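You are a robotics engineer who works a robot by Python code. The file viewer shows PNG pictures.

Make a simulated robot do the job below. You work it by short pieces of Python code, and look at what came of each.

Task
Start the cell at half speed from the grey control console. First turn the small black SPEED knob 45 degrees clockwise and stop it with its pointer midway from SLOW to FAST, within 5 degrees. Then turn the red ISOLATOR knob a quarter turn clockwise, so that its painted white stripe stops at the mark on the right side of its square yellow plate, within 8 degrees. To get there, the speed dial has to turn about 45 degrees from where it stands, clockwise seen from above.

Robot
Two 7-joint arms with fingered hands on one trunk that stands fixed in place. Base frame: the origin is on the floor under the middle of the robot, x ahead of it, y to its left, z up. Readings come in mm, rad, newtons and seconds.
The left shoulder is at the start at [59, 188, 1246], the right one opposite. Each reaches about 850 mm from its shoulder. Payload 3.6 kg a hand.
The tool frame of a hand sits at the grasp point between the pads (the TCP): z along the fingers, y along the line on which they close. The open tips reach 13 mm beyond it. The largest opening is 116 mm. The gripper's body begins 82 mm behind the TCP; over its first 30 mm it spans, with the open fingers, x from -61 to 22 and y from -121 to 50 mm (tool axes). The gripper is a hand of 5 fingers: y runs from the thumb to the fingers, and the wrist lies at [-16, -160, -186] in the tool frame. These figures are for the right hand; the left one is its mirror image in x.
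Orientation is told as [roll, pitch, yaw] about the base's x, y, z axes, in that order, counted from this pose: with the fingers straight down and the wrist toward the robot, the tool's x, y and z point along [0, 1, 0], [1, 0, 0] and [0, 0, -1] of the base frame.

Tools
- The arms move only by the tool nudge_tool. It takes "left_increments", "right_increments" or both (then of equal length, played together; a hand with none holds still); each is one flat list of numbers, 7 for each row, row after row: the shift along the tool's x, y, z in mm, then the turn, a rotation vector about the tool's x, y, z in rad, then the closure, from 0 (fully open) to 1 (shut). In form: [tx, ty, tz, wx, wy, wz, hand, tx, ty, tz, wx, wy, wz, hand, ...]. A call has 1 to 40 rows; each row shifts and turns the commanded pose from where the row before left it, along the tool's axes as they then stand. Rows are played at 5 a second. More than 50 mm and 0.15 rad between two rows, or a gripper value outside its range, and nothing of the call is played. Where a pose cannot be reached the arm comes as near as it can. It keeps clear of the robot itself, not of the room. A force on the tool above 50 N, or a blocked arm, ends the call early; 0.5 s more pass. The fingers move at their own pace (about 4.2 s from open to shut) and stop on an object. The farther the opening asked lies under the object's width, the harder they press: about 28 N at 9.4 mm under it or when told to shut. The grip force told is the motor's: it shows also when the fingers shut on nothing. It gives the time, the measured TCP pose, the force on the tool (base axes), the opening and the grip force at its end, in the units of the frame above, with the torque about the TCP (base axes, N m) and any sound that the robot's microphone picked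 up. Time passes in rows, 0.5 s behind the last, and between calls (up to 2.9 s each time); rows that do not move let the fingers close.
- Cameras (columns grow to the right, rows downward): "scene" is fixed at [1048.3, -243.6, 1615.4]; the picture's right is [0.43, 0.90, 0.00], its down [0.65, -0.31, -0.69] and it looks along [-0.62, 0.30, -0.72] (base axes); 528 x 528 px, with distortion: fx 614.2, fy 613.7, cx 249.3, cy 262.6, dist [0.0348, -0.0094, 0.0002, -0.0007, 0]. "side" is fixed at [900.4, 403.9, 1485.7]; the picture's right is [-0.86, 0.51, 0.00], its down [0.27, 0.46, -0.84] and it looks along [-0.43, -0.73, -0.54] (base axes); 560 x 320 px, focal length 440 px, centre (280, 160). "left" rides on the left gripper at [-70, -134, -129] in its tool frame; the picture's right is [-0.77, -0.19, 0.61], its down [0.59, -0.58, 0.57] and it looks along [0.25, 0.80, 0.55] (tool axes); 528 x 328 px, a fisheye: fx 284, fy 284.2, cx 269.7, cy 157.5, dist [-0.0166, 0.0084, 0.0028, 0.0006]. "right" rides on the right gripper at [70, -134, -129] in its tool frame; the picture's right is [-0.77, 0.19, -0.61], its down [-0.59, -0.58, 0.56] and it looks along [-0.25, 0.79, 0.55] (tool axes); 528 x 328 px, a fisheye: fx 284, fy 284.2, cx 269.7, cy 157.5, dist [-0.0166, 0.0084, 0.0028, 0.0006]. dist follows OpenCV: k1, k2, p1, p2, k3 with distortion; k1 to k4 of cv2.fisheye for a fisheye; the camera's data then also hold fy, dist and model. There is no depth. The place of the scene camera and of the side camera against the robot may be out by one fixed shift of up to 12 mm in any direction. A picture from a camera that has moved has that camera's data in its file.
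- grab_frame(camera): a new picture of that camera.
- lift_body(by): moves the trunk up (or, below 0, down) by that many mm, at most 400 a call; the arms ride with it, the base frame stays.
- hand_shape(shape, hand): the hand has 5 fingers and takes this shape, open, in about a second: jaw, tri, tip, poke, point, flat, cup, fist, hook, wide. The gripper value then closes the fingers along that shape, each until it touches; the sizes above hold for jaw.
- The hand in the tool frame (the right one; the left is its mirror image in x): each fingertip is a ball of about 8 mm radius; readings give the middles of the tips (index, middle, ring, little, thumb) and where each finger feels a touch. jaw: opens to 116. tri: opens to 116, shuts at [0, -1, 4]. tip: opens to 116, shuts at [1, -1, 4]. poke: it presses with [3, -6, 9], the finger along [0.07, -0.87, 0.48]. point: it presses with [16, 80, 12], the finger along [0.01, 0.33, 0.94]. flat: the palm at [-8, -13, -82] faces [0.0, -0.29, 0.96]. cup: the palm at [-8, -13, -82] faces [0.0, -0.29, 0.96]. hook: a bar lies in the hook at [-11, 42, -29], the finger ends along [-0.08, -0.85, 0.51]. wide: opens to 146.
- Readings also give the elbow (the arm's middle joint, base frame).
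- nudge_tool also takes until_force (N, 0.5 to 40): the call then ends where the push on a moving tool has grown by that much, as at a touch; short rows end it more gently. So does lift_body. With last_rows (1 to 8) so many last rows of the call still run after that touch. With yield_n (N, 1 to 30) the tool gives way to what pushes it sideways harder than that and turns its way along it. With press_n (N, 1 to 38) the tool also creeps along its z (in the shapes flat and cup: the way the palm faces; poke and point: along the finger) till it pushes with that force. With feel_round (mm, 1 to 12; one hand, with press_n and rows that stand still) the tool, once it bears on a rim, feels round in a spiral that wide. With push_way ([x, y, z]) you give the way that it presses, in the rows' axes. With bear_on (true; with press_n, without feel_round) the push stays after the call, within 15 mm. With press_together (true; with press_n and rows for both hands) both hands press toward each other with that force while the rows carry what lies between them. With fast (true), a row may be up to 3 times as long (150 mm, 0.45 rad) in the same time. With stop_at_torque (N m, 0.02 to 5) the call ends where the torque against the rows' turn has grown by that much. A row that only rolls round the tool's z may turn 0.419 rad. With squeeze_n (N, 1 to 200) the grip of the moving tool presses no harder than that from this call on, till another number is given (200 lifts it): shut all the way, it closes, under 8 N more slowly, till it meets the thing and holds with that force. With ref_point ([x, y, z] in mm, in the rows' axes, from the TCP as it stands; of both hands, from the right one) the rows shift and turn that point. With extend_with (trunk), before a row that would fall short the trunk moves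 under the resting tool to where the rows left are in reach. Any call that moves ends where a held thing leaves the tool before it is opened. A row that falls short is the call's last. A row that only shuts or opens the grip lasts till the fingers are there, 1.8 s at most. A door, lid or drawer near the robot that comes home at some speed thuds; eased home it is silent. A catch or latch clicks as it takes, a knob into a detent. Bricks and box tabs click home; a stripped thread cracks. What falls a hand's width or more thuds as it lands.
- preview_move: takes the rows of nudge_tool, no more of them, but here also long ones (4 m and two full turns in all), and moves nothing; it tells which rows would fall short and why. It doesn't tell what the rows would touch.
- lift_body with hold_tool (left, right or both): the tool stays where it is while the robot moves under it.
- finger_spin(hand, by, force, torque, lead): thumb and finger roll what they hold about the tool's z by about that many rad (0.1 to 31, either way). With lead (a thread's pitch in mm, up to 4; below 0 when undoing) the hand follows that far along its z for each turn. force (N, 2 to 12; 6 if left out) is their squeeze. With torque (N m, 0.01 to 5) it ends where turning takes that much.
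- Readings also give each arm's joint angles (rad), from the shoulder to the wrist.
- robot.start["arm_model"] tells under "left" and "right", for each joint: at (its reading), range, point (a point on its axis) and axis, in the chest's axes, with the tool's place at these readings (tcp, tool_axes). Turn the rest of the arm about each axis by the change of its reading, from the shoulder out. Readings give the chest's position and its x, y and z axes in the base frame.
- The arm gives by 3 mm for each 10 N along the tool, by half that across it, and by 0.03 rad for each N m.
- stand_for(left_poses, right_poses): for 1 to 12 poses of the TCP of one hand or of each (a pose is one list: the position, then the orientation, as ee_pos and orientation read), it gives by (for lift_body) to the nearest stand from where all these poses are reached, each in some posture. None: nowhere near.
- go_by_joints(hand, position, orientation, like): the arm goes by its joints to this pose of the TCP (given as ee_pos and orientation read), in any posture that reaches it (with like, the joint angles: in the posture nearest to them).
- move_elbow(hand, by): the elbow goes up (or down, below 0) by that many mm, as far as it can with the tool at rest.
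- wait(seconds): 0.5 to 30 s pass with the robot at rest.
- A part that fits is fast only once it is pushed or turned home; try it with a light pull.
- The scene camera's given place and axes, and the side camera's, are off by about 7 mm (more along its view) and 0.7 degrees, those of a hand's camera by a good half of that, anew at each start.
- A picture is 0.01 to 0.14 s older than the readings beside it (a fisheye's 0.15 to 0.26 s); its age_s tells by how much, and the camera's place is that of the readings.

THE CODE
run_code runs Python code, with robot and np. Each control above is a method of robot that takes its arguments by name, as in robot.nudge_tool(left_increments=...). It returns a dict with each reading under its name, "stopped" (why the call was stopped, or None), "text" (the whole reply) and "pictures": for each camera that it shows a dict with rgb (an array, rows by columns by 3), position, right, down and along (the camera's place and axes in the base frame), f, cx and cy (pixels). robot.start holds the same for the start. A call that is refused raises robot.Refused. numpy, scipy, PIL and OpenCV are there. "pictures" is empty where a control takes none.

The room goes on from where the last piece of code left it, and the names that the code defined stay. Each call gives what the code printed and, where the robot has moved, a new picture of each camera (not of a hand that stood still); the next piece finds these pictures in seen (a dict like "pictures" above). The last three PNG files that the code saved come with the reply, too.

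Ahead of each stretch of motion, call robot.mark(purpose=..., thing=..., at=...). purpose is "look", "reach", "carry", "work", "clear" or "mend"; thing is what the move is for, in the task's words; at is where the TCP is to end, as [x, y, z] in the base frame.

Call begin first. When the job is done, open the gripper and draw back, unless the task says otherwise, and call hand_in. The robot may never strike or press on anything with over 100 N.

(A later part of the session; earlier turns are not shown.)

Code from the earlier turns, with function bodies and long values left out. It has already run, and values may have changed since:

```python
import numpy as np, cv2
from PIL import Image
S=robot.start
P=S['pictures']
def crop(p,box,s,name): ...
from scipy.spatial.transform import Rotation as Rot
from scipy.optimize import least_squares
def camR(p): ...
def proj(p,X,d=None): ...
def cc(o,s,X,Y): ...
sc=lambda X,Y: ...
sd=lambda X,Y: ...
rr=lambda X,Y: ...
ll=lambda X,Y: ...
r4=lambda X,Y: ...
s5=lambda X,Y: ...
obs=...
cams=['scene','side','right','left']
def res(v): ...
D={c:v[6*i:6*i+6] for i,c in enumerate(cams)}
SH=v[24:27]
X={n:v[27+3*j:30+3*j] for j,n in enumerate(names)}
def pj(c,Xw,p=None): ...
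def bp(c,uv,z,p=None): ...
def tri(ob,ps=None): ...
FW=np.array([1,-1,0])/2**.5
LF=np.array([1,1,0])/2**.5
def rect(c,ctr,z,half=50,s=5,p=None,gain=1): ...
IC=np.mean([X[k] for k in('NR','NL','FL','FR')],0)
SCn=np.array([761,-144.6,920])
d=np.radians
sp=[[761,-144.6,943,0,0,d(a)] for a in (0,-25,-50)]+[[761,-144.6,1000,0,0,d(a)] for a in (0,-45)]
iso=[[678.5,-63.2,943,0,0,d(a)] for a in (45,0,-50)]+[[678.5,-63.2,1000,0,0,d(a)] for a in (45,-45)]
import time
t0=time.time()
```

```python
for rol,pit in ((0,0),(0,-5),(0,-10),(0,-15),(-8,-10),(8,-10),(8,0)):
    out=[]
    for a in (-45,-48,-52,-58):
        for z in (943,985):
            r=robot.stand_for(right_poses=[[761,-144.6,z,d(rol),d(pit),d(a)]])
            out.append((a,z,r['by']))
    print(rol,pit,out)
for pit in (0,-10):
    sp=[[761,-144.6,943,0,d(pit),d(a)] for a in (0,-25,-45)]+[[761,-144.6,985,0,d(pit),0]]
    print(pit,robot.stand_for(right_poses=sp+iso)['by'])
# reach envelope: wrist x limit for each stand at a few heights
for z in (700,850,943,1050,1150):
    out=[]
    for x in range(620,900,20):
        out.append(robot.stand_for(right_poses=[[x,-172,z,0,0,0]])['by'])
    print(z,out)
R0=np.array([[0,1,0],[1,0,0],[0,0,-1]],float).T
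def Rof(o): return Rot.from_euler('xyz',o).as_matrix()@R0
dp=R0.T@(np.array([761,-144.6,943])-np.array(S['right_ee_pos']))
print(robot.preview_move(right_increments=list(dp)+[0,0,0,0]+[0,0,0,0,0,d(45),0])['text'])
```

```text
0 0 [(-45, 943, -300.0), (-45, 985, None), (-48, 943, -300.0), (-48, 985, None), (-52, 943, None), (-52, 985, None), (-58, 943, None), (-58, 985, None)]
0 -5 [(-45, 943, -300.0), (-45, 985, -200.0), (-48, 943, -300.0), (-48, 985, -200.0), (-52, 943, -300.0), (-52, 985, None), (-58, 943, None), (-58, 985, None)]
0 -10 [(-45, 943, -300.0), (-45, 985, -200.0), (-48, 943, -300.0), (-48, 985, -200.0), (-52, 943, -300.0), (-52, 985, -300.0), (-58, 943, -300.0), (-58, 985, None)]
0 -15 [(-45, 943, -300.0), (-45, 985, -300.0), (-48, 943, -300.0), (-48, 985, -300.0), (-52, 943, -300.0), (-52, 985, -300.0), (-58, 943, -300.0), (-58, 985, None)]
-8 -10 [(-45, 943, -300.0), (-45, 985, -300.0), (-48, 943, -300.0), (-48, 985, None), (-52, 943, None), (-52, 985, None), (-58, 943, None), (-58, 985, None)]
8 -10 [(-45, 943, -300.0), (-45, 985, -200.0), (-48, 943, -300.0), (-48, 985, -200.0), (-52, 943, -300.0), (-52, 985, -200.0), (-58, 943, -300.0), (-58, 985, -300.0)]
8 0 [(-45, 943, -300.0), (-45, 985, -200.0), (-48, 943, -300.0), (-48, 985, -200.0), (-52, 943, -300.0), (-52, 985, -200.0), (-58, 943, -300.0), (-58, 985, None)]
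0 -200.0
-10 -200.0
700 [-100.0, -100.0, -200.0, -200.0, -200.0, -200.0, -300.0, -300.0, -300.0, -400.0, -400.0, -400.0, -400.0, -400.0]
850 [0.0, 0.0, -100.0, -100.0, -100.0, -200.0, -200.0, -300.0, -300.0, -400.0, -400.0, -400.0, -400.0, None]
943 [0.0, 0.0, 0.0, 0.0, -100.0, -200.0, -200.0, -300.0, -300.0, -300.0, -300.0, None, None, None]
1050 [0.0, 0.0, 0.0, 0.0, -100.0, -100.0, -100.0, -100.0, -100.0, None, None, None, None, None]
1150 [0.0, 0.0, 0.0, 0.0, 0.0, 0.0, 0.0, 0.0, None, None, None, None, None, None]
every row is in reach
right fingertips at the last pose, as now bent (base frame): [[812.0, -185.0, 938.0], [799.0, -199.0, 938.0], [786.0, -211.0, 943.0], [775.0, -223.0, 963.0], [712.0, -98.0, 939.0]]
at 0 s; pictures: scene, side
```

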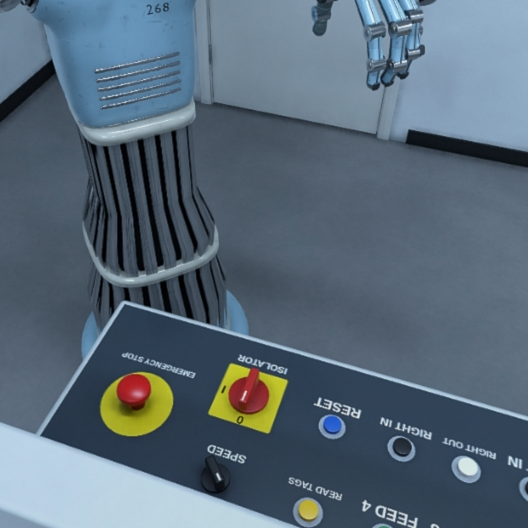

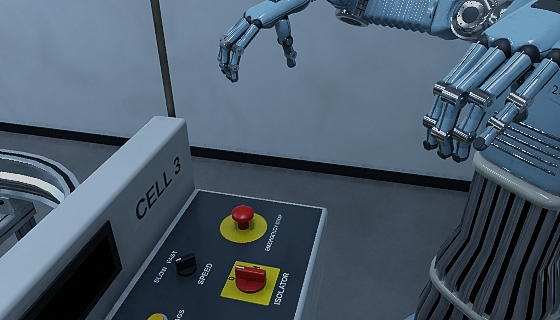

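```python
Image.fromarray(np.hstack([rect(c,SCn+FW*50,918.8,60,4,gain=1.5) for c in cams[1:]])).save('a.png')
sc8=lambda X,Y:cc((300,0),8,X,Y); sd6=lambda X,Y:cc((410,20),6,X,Y); sd8=lambda X,Y:cc((200,0),8,X,Y)
pl=np.array(S['left_ee_pos']); Rl=Rof(S['left_orientation'])
for n,a,b in (('idx tip',(585,665),(120,738)),('mid tip',(697,635),(208,790)),('ring tip',(822,580),(298,808)),('idx pip',(605,255),(188,415)),('mid pip',(808,222),(262,460)),('ring pip',(915,130),(425,470)),('mid dip',(782,520),(185,690)),('ring dip',(900,430),(312,700))):
    x,f=tri(dict(scene=sc8(*a),side=sd6(*b))); print(n,Rl.T@(x-pl),f)
print(S['left_fingertips'])
# little finger joints: on the plane tool x = 47..50
for n,b,xx in (('lit pip',(645,485),48),('lit dip',(522,625),46),('lit mcp',(870,230),50),('lit tip',(432,735),44)):
    o=least_squares(lambda q:pj('side',pl+Rl@np.array([xx,q[0],q[1]]))[0]-np.array(sd6(*b)),[50,-40]); print(n,o.x)
pr=np.array(S['right_ee_pos']); Rr=Rof(S['right_orientation'])
T=pr+np.array(S['right_fingertips'])@Rr.T
print(pj('side',T),sd8(273,628),sd8(730,508))
print(pj('right',T))
```

```text
idx tip [-5.01  69.572  4.113] [ 0.047  0.198  0.099 -0.166]
mid tip [14.031 68.915  4.877] [ 0.094  0.392  0.188 -0.317]
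ring tip [32.146 70.651 -0.859] [-0.088 -0.378 -0.173  0.295]
idx pip [ -8.815  64.201 -52.954] [-0.013 -0.075 -0.033  0.065]
mid pip [ 14.569  74.82  -56.64 ] [ 0.057  0.333  0.141 -0.274]
ring pip [ 36.286  66.275 -61.024] [ 0.014  0.088  0.035 -0.069]
mid dip [ 14.573  81.27  -18.188] [ 0.115  0.518  0.241 -0.419]
ring dip [ 34.749  77.53  -24.715] [ 0.092  0.436  0.191 -0.34 ]
[[-8.8, 65.9, 4.7], [9.8, 65.6, 5.1], [27.3, 66.1, -0.1], [43.9, 65.9, -20.4], [-0.2, -67.4, 4.3]]
lit pip [ 27.426 -53.78 ]
lit dip [ 46.128 -33.834]
lit mcp [ -9.149 -88.062]
lit tip [ 58.641 -16.96 ]
[[234.962  78.351]
 [230.583  74.745]
 [226.668  69.735]
 [222.109  57.25 ]
 [291.255  63.182]] (233.6875, 78.0625) (290.8125, 63.0625)
[[269.035 155.623]
 [285.424 166.3  ]
 [303.64  176.684]
 [331.714 173.39 ]
 [239.976 295.449]]
at 0 s; pictures: a.png
```

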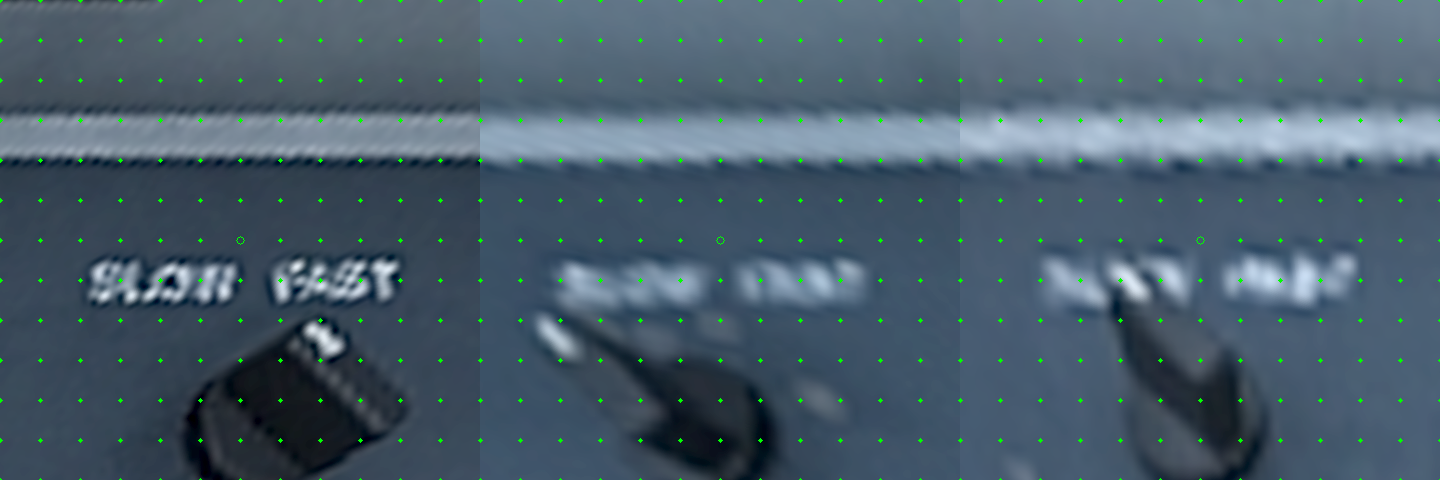

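```python
def overlay(c,p,pts,box,s,name=None,gain=1.5,rad=8):
    im=Image.fromarray(p['rgb']).crop(box); im=np.array(im.resize((im.width*s,im.height*s),Image.BICUBIC))
    im=np.ascontiguousarray((255*(im/255.)**(1/gain)).astype(np.uint8))
    for x in np.atleast_2d(pts):
        uv=pj(c,x,p)[0]; r=np.linalg.norm(pj(c,x+rad*np.array(p['right']),p)[0]-uv)*s
        cv2.circle(im,(int((uv[0]+.5-box[0])*s),int((uv[1]+.5-box[1])*s)),max(2,int(r)),(0,255,0),1)
    if name: Image.fromarray(im).save(name)
    return im
TL=pl+np.array(S['left_fingertips'])@Rl.T
overlay('right',P['right'],T,(200,120,350,320),6,'a.png')
overlay('left',P['left'],TL,(190,120,340,320),6,'b.png')
overlay('scene',P['scene'],TL,(300,0,440,100),8,'c.png')
```

```text
at 0 s; pictures: a.png, b.png, c.png
```

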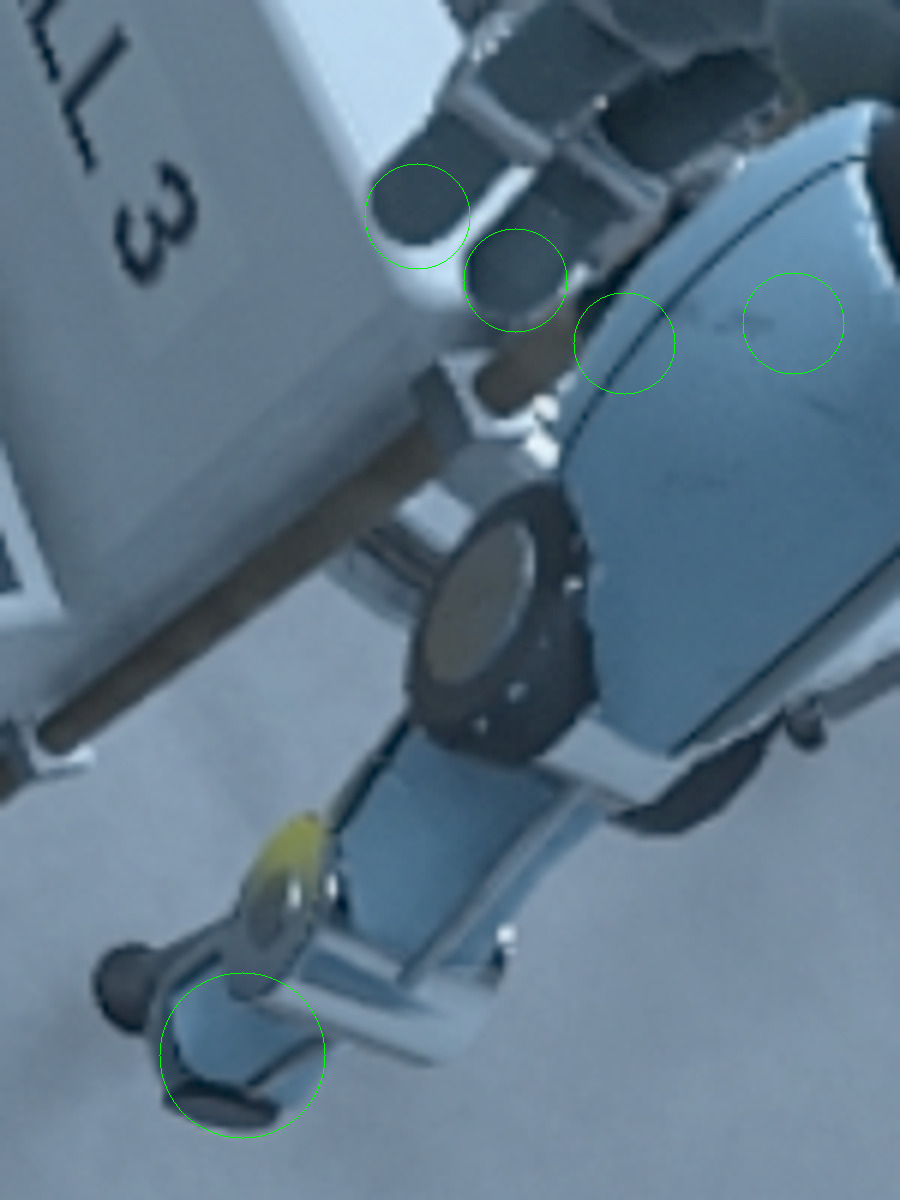

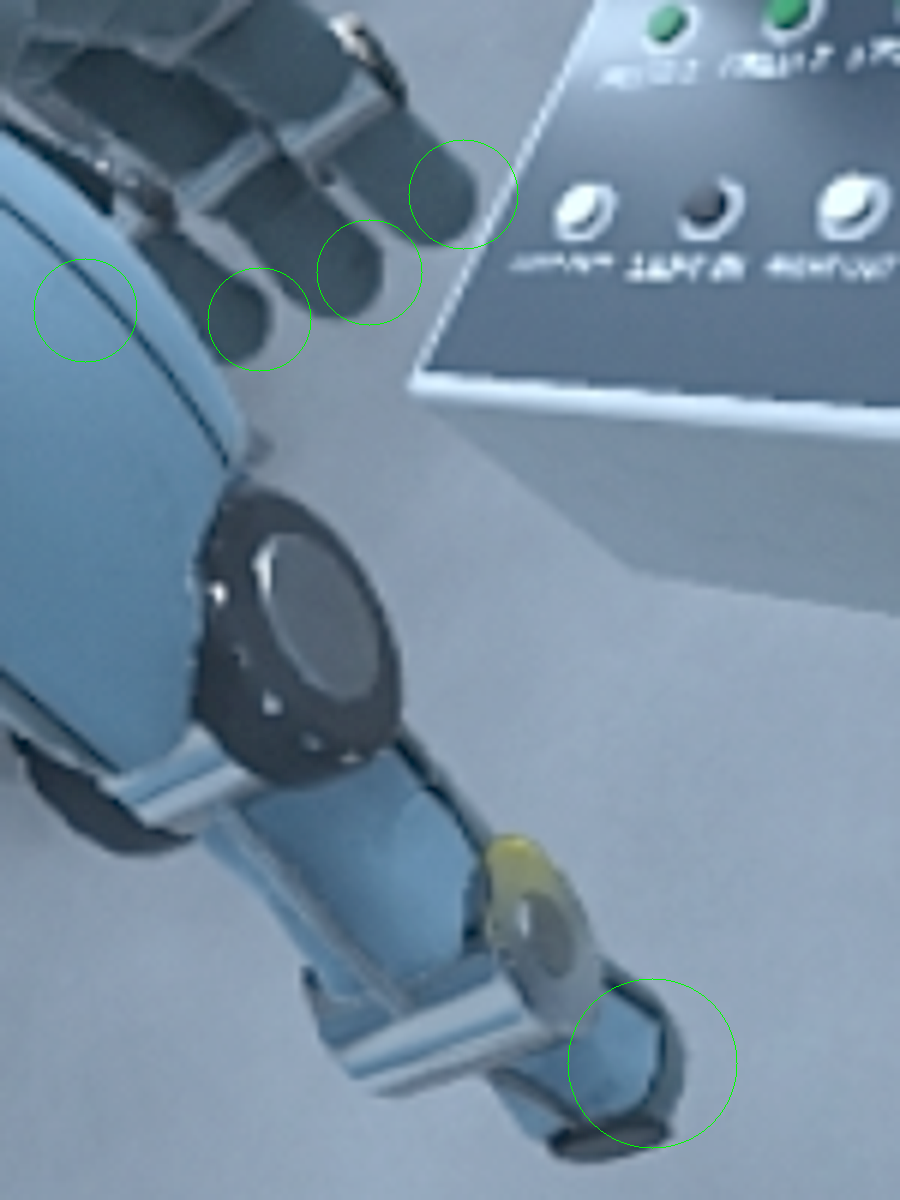

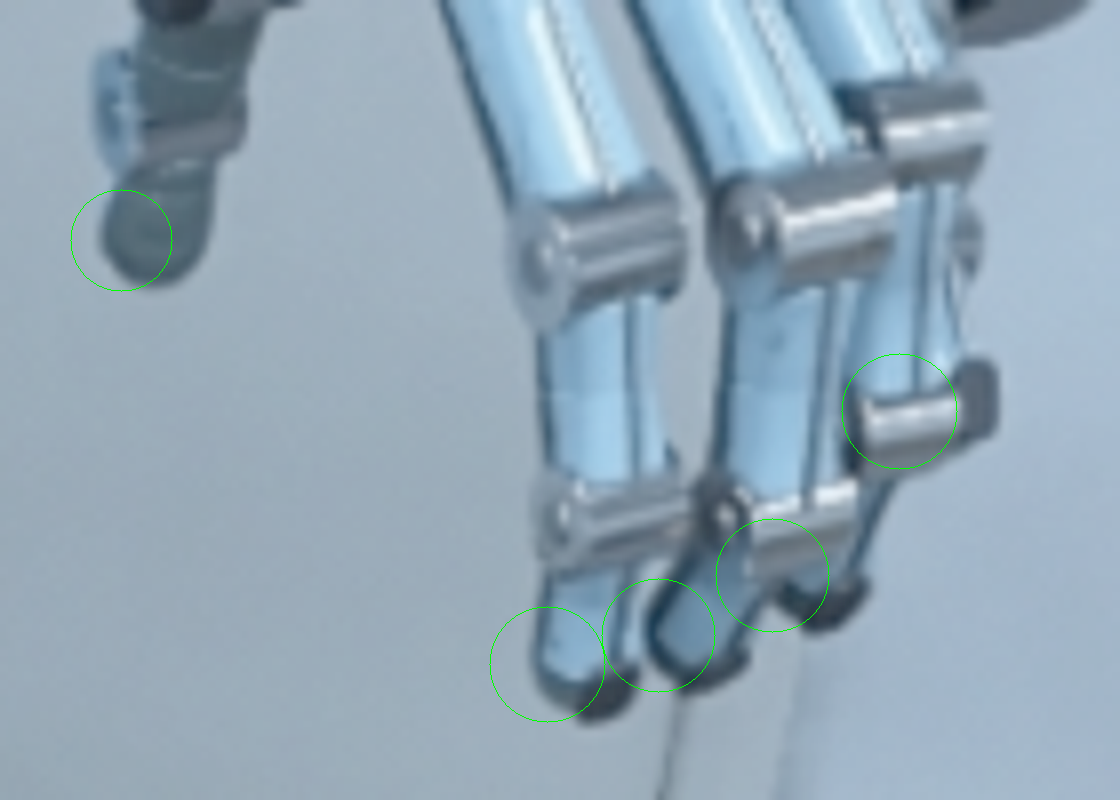

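```python
ra=lambda X,Y:cc((200,120),6,X,Y); la=lambda X,Y:cc((190,120),6,X,Y)
OBS=[(n,c,P[c],uv,0.4) for n in obs for c,uv in obs[n].items()]
KN=[('right',P['right'],T[0],ra(420,196),.9),('right',P['right'],T[1],ra(516,271),.9),('right',P['right'],T[4],ra(237,1030),1.6),
('left',P['left'],TL[0],la(428,197),.9),('left',P['left'],TL[1],la(334,271),.9),('left',P['left'],TL[2],la(224,317),.9),('left',P['left'],TL[4],la(598,1062),1.6),
('scene',P['scene'],TL[0],sc8(586,662),.7),('scene',P['scene'],TL[1],sc8(697,635),.7),('scene',P['scene'],TL[2],sc8(818,576),.8),('scene',P['scene'],TL[4],sc8(156,236),.6),
('side',P['side'],TL[0],sd6(122,738),.8),('side',P['side'],TL[1],sd6(210,788),.8),('side',P['side'],TL[2],sd6(298,808),.8),('side',P['side'],TL[3],sd6(425,742),.9),
('side',P['side'],T[0],sd8(273,628),.5),('side',P['side'],T[4],sd8(730,508),.5)]
def BA():
    global D,SH,X,IC
    nm=sorted({o[0] for o in OBS})
    def res(v):
        r=[]; Dd={c:v[6*i:6*i+6] for i,c in enumerate(cams)}; sh=v[24:27]
        for n,c,p,uv,s in OBS:
            j=nm.index(n); r+=list((proj(p,v[27+3*j:30+3*j]+(sh if c in('scene','side') else 0),Dd[c])[0]-uv)/s)
        for c,p,x,uv,s in KN:
            r+=list((proj(p,x+(sh if c in('scene','side') else 0),Dd[c])[0]-uv)/s)
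        for c in cams:
            k=1 if c in('scene','side') else .55
            r+=list(Dd[c][:3]/(np.array([3.5,3.5,5.5])*k))+list(Dd[c][3:]/(0.007*k))
        r+=list(sh/5); return np.array(r)
    v0=np.concatenate([D[c] for c in cams]+[SH]+[X.get(n,np.array([700,-100,930.])) for n in nm])
    o=least_squares(res,v0,x_scale='jac',loss='soft_l1',f_scale=2); v=o.x
    D={c:v[6*i:6*i+6] for i,c in enumerate(cams)}; SH=v[24:27]
    sg=np.sqrt(np.diag(np.linalg.inv(o.jac.T@o.jac)))
    X={n:v[27+3*j:30+3*j] for j,n in enumerate(nm)}
    print(o.cost,len(o.fun)-len(v),D,SH)
    for j,n in enumerate(nm): print(n,X[n],sg[27+3*j:30+3*j])
    IC=np.mean([X[k] for k in('NR','NL','FL','FR')],0); print('IC',IC)
    return o
o=BA(); print(o.fun[2*len(OBS):])
```

```text
23.066574732158283 87 {'scene': array([ 1.38 ,  4.586,  2.253, -0.002,  0.005, -0.   ]), 'side': array([ 2.022, -2.529,  6.261,  0.004,  0.002,  0.005]), 'right': array([ 1.174,  0.751, -3.174,  0.003, -0.001,  0.002]), 'left': array([ 5.802,  0.705,  0.961, -0.003,  0.003,  0.001])} [1.537 2.977 5.831]
FL [731.315 -65.798 920.779] [1.093 0.872 1.255]
FR [ 674.248 -122.635  920.978] [1.031 0.878 1.2  ]
NL [674.246  -8.757 920.275] [1.044 0.815 1.224]
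NR [617.471 -65.836 920.763] [0.989 0.808 1.172]
blue [755.628   8.375 926.165] [1.115 0.862 1.413]
estop [ 621.673 -196.555  953.665] [0.964 0.878 1.108]
istripe [686.854 -78.242 950.314] [0.998 0.824 1.121]
mark0 [699.487 -89.629 920.781] [1.076 0.882 1.253]
markI [650.977 -90.444 920.83 ] [1.011 0.837 1.185]
pFR [ 652.346 -350.208  919.948] [1.108 1.138 1.444]
pNR [ 459.597 -161.567  918.958] [1.001 0.872 1.31 ]
sstripe [ 766.839 -146.582  950.618] [1.101 0.974 1.216]
yel [832.782 -68.666 927.541] [1.193 0.973 1.491]
IC [674.32  -65.757 920.699]
[-0.403  0.931 -0.005 -1.048  0.498  0.42   0.123 -0.59   0.264  0.049  0.393  0.199  0.071  0.162  0.297  0.227  0.521 -0.102 -0.522 -0.401 -0.296  0.069
  0.508 -0.09   0.115 -0.237  0.526 -0.01  -1.153  0.082  0.186  0.558 -0.14  -0.013  0.394  1.31   0.41  -0.287  0.693 -0.005  0.578 -0.722  1.138  0.54
  0.218  0.688  0.61   0.39  -1.049  0.9   -0.319  0.466  3.014  0.366  0.318 -0.688  0.835  0.336  0.307  0.595  1.166]
at 0 s; pictures: none, as the robot has not moved
```

```python
robot.mark(purpose="reach",thing="small black SPEED knob",at=[499,-331,1013])
r=robot.lift_body(by=-160); print(r['text'])
```

```text
time: 2.5
left_ee_pos: [491.3, 148.0, 1100.0]
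left_orientation: [0.001, -0.002, 0.004]
left_force: [-0.4, -0.4, -0.6]
left_moment: [0.02, -0.04, 0.04]
left_grip_width: 115.8
left_grip_force: 0.1
left_shape: jaw
left_fingertips: [[-8.8, 65.9, 4.7], [9.8, 65.6, 5.1], [27.3, 66.1, -0.1], [43.9, 65.9, -20.4], [-0.2, -67.4, 4.3]]
left_joint angles: [1.48, 1.126, -0.337, 2.276, 1.237, -2.011, 1.18]
left_elbow: [327.9, 398.8, 1112.8]
right_ee_pos: [498.5, -330.9, 1015.3]
right_orientation: [0.001, 0.002, 0.0]
right_force: [0.5, 0.8, -0.4]
right_moment: [-0.04, 0.0, 0.0]
right_grip_width: 116.2
right_grip_force: 0.1
right_shape: jaw
right_fingertips: [[8.9, 65.6, 5.8], [-9.2, 66.0, 4.4], [-28.3, 65.0, 0.5], [-43.8, 65.9, -20.4], [-0.2, -67.4, 3.8]]
right_joint angles: [0.328, 1.454, 0.449, 2.201, 1.276, -1.45, 0.654]
right_elbow: [147.0, -498.5, 1050.6]
trunk travel left (down, up): [-266.0, 496.0]
chest position: [58.9, 0.6, 1075.9]
chest axes: [[0.9812, 0.0, -0.1932], [0.0, 1.0, 0.0], [0.1932, 0.0, 0.9812]]
at 3 s; pictures: scene, right, left, side
```

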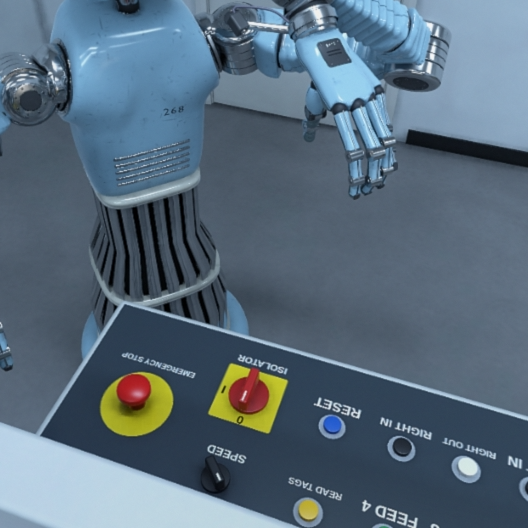

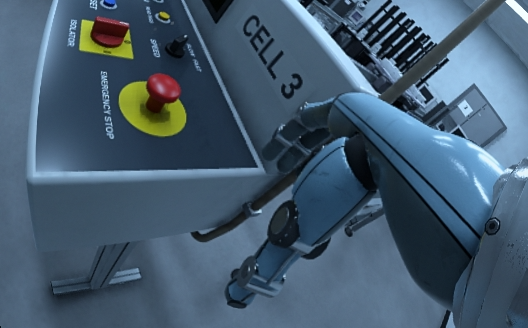

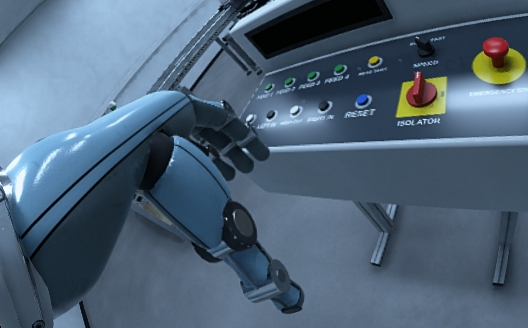

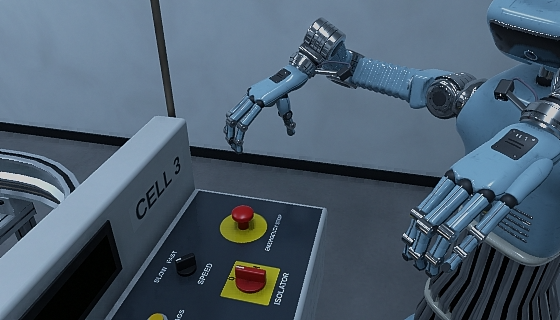

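```python
cur=r; P1=dict(seen)
def pose(r): return np.array(r['right_ee_pos'],float),Rof(r['right_orientation'])
def rows_from(p,R,poses):
    out=[]
    for q,Q,g in poses:
        out+=list(R.T@(np.array(q)-p))+list(Rot.from_matrix(R.T@Q).as_rotvec())+[float(g)]
        p,R=np.array(q,float),Q
    return [float(x) for x in out]
def RY(yaw,pit=0,rol=0): return Rof([d(rol),d(pit),d(yaw)])
SCn=np.array([756.3,-146.7,0]); Z=np.array([0,0,1.]); IC0=np.r_[IC[:2],0]
p,R=pose(cur)
plan=[(SCn+Z*1000+[-20,10,0],RY(0,-5),.55),(SCn+Z*945,RY(0,-5),.55),(SCn+Z*945,RY(-45,-5),.7),(SCn+Z*945,RY(-55,-5),.7),(SCn+Z*985,RY(-45,-5),.55),
 (IC0+Z*990,RY(45),.55),(IC0+Z*944,RY(45),.55),(IC0+Z*944,RY(0),.9),(IC0+Z*944,RY(-45),.9),(IC0+Z*944,RY(-55),.9),(IC0+Z*944,RY(-65),.9),(IC0+Z*1000,RY(-45),.6)]
print(robot.preview_move(right_increments=rows_from(p,R,plan))['text'])
Image.fromarray(np.vstack([np.hstack([rect(c,SCn,z,30,6,p=P1[c],gain=1.8) for c in cams]) for z in (950.6,926)]+[np.hstack([rect(c,IC,920.7,45,4,p=P1[c],gain=1.3) for c in cams])])).save('a.png')
TL1=np.array(r['left_ee_pos'])+np.array(r['left_fingertips'])@Rof(r['left_orientation']).T
T1=p+np.array(r['right_fingertips'])@R.T
overlay('scene',P1['scene'],TL1,(290,110,410,210),8,'b.png')
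overlay('side',P1['side'],T1,(210,100,310,170),10,'c.png')
```

```text
every row is in reach
right fingertips at the last pose, as now bent (base frame): [[726.0, -106.0, 993.0], [713.0, -120.0, 993.0], [700.0, -133.0, 998.0], [689.0, -144.0, 1018.0], [626.0, -19.0, 994.0]]
at 3 s; pictures: scene, side, a.png, b.png, c.png
```

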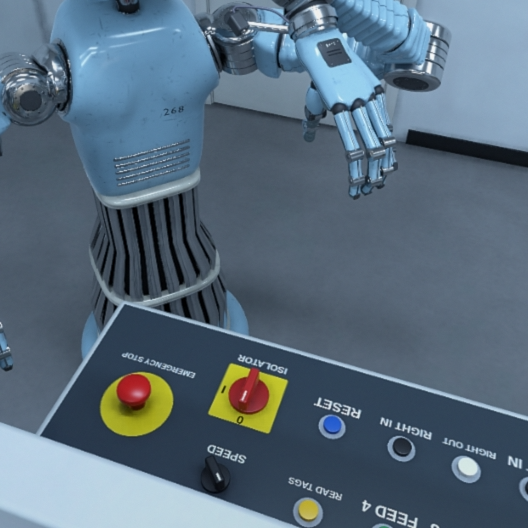

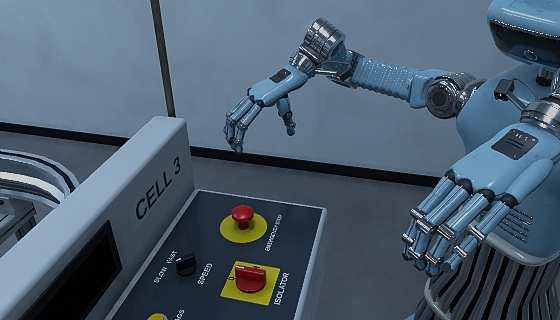

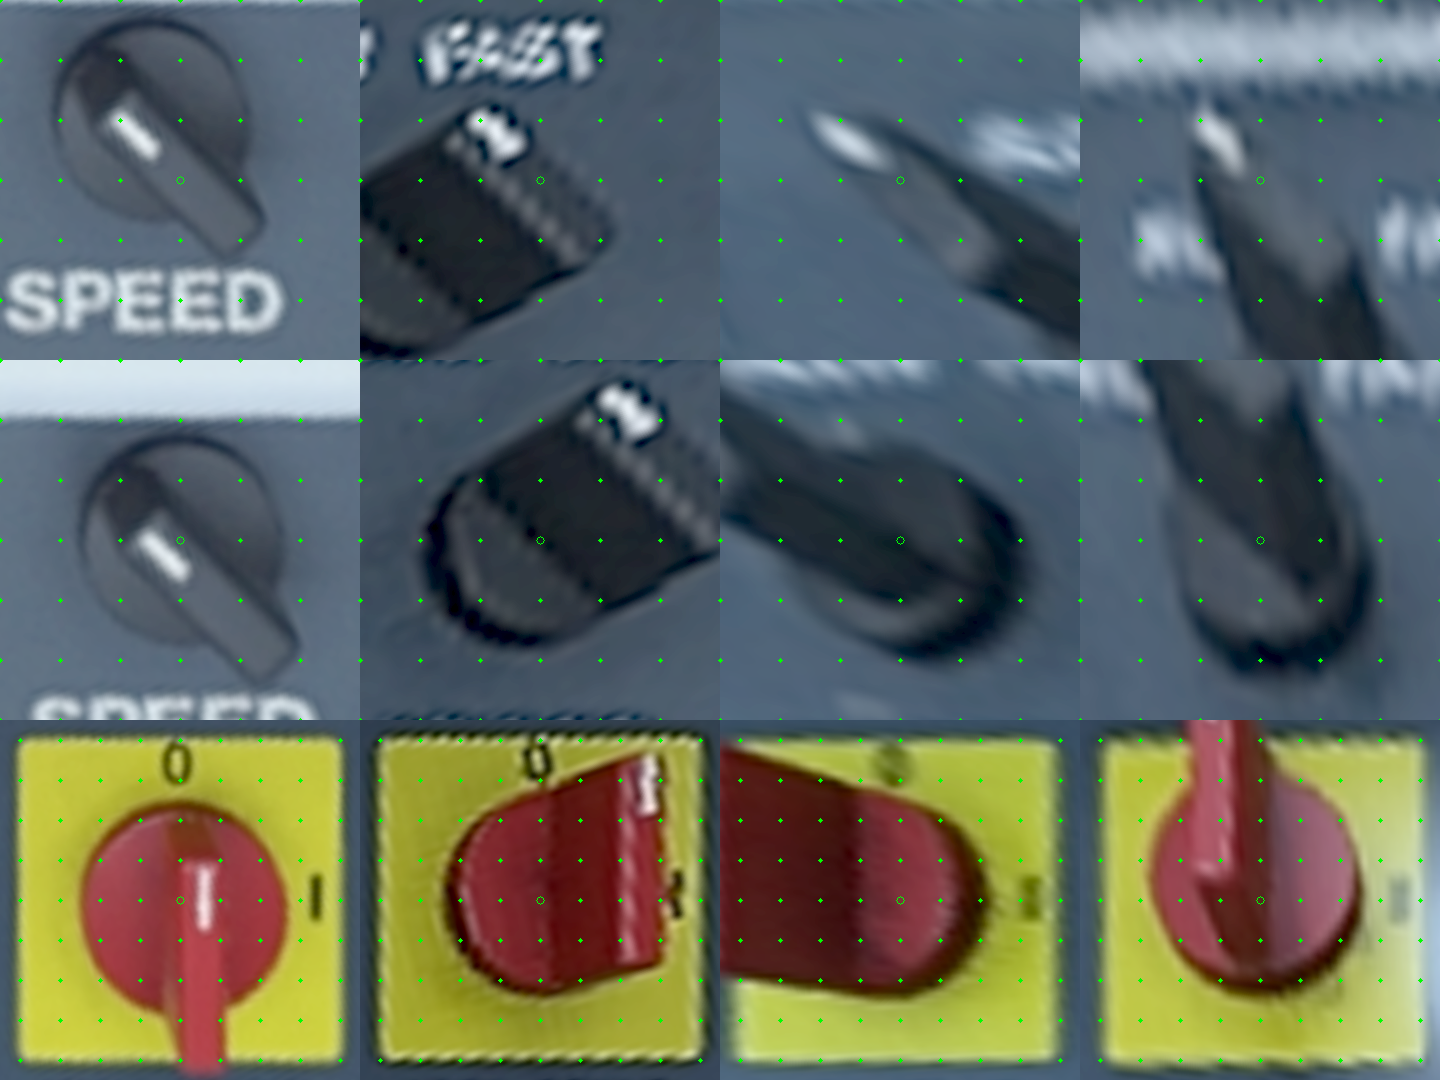

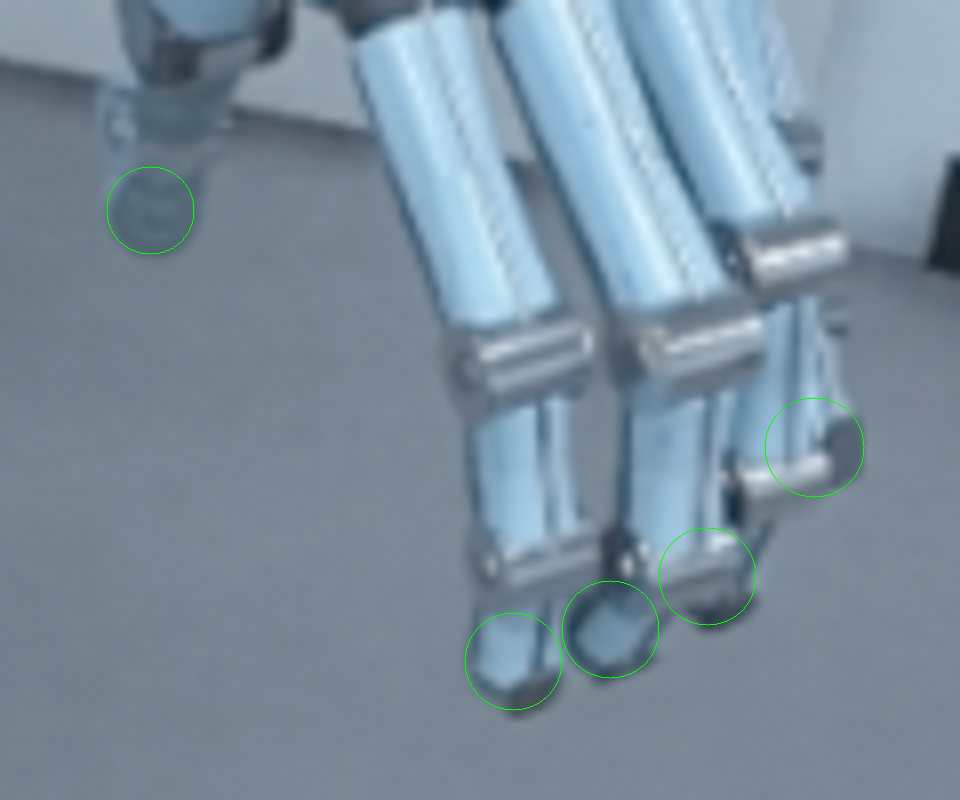

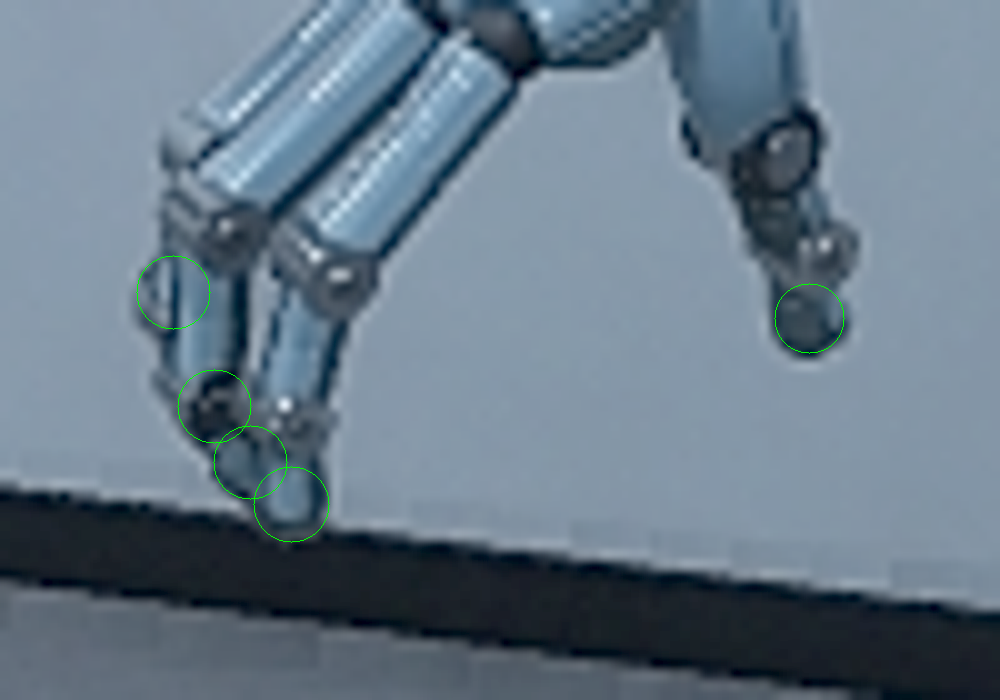

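```python
from scipy.spatial.transform import Slerp
def ease(n): 
    t=np.arange(1,n+1)/n; return t*t*(3-2*t)
def bez(pts,t):
    pts=[np.array(q,float) for q in pts]
    while len(pts)>1: pts=[a+(b-a)*t for a,b in zip(pts,pts[1:])]
    return pts[0]
def slerp(A,B,t): return A@Rot.from_rotvec(t*Rot.from_matrix(A.T@B).as_rotvec()).as_matrix()
def show(r):
    print('stopped:',r['stopped']); print('\n'.join(l for l in r['text'].split('\n') if not l.startswith('left_')))
def go(poses,frm=None,**kw):
    global cur,CMD
    p,R=frm if frm is not None else CMD
    cur=robot.nudge_tool(right_increments=rows_from(p,R,poses),**kw); CMD=(np.array(poses[-1][0],float),poses[-1][1]); show(cur); print('aim',CMD[0],np.degrees(Rot.from_matrix(CMD[1]@R0.T).as_euler('xyz')),'got',np.degrees(cur['right_orientation'])); return cur
CMD=pose(cur); p,R=CMD
H=SCn+Z*980+[-8,4,0]
robot.mark(purpose="reach",thing="small black SPEED knob",at=[float(x) for x in H])
n=13
go([(bez([p,[715,-155,1030],H],t),slerp(R,RY(0,-5),t),min(.55,.55*(i+1)/10)) for i,t in enumerate(ease(n))])
```

```text
stopped: None
time: 5.4
right_ee_pos: [748.9, -143.6, 977.5]
right_orientation: [-0.003, -0.086, -0.001]
right_force: [0.2, -0.4, -0.5]
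right_moment: [0.0, -0.02, 0.02]
right_grip_width: 52.7
right_grip_force: 0.0
right_shape: jaw
right_fingertips: [[8.4, 33.0, 3.9], [-9.7, 33.4, 4.3], [-26.1, 35.2, -1.2], [-43.6, 37.1, -15.7], [0.0, -34.2, 5.4]]
right_joint angles: [1.36, 0.838, -0.656, 1.506, 0.686, -1.328, 0.768]
right_elbow: [375.5, -336.5, 1039.3]
right joints allow a turn about the tool's z of: [1.222, -1.047]
trunk travel left (down, up): [-266.0, 496.0]
chest position: [59.3, 0.6, 1075.7]
chest axes: [[0.9811, -0.0001, -0.1936], [0.0001, 1.0, 0.0], [0.1936, 0.0, 0.9811]]
aim [ 748.3 -142.7  980. ] [-0. -5.  0.] got [-0.172 -4.927 -0.057]
at 5 s; pictures: scene, right, side
```

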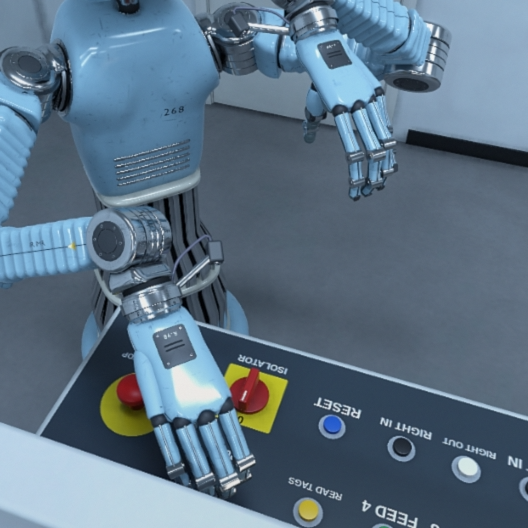

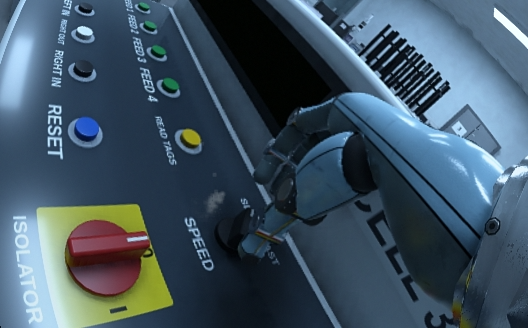

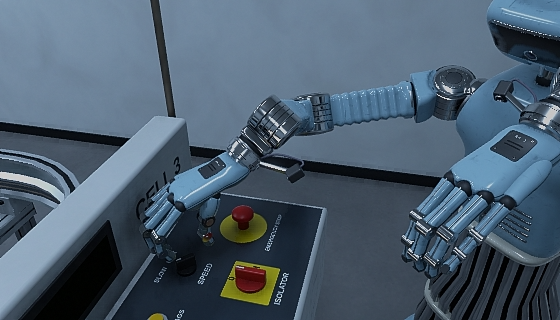

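```python
def grab(cs=cams):
    out={}
    for c in cs:
        g=robot.grab_frame(camera=c); out[c]=g['pictures'][c]
    return out,g
P2,g=grab(); print({k:v for k,v in g.items() if k!='pictures'})
print(P2['right']['position'],seen['right']['position'])
def tips(r):
    p,R=pose(r); return p+np.array(r['right_fingertips'])@R.T
T2=tips(cur)
a=overlay('scene',P2['scene'],T2,(150,400,270,520),6); b=overlay('side',P2['side'],T2,(130,175,250,295),6)
Image.fromarray(np.hstack([a,b])).save('a.png')
a=overlay('right',P2['right'],T2,(195,145,315,265),6); b=overlay('left',P2['left'],T2,(370,0,490,120),6)
Image.fromarray(np.hstack([a,b])).save('b.png')
Image.fromarray(np.vstack([np.hstack([rect('right',SCn,z,50,6,p=P2['right'],gain=1.8) for z in (950.6,926)]),np.hstack([rect('right',IC,z,50,6,p=P2['right'],gain=1.3) for z in (950.6,920.7)])])).save('c.png')
```

```text
{'stopped': None, 'text': 'taken', 'taken': ''}
[ 603.   -72.7 1094.1] [ 603.   -72.7 1094.1]
at 5 s; pictures: a.png, b.png, c.png
```

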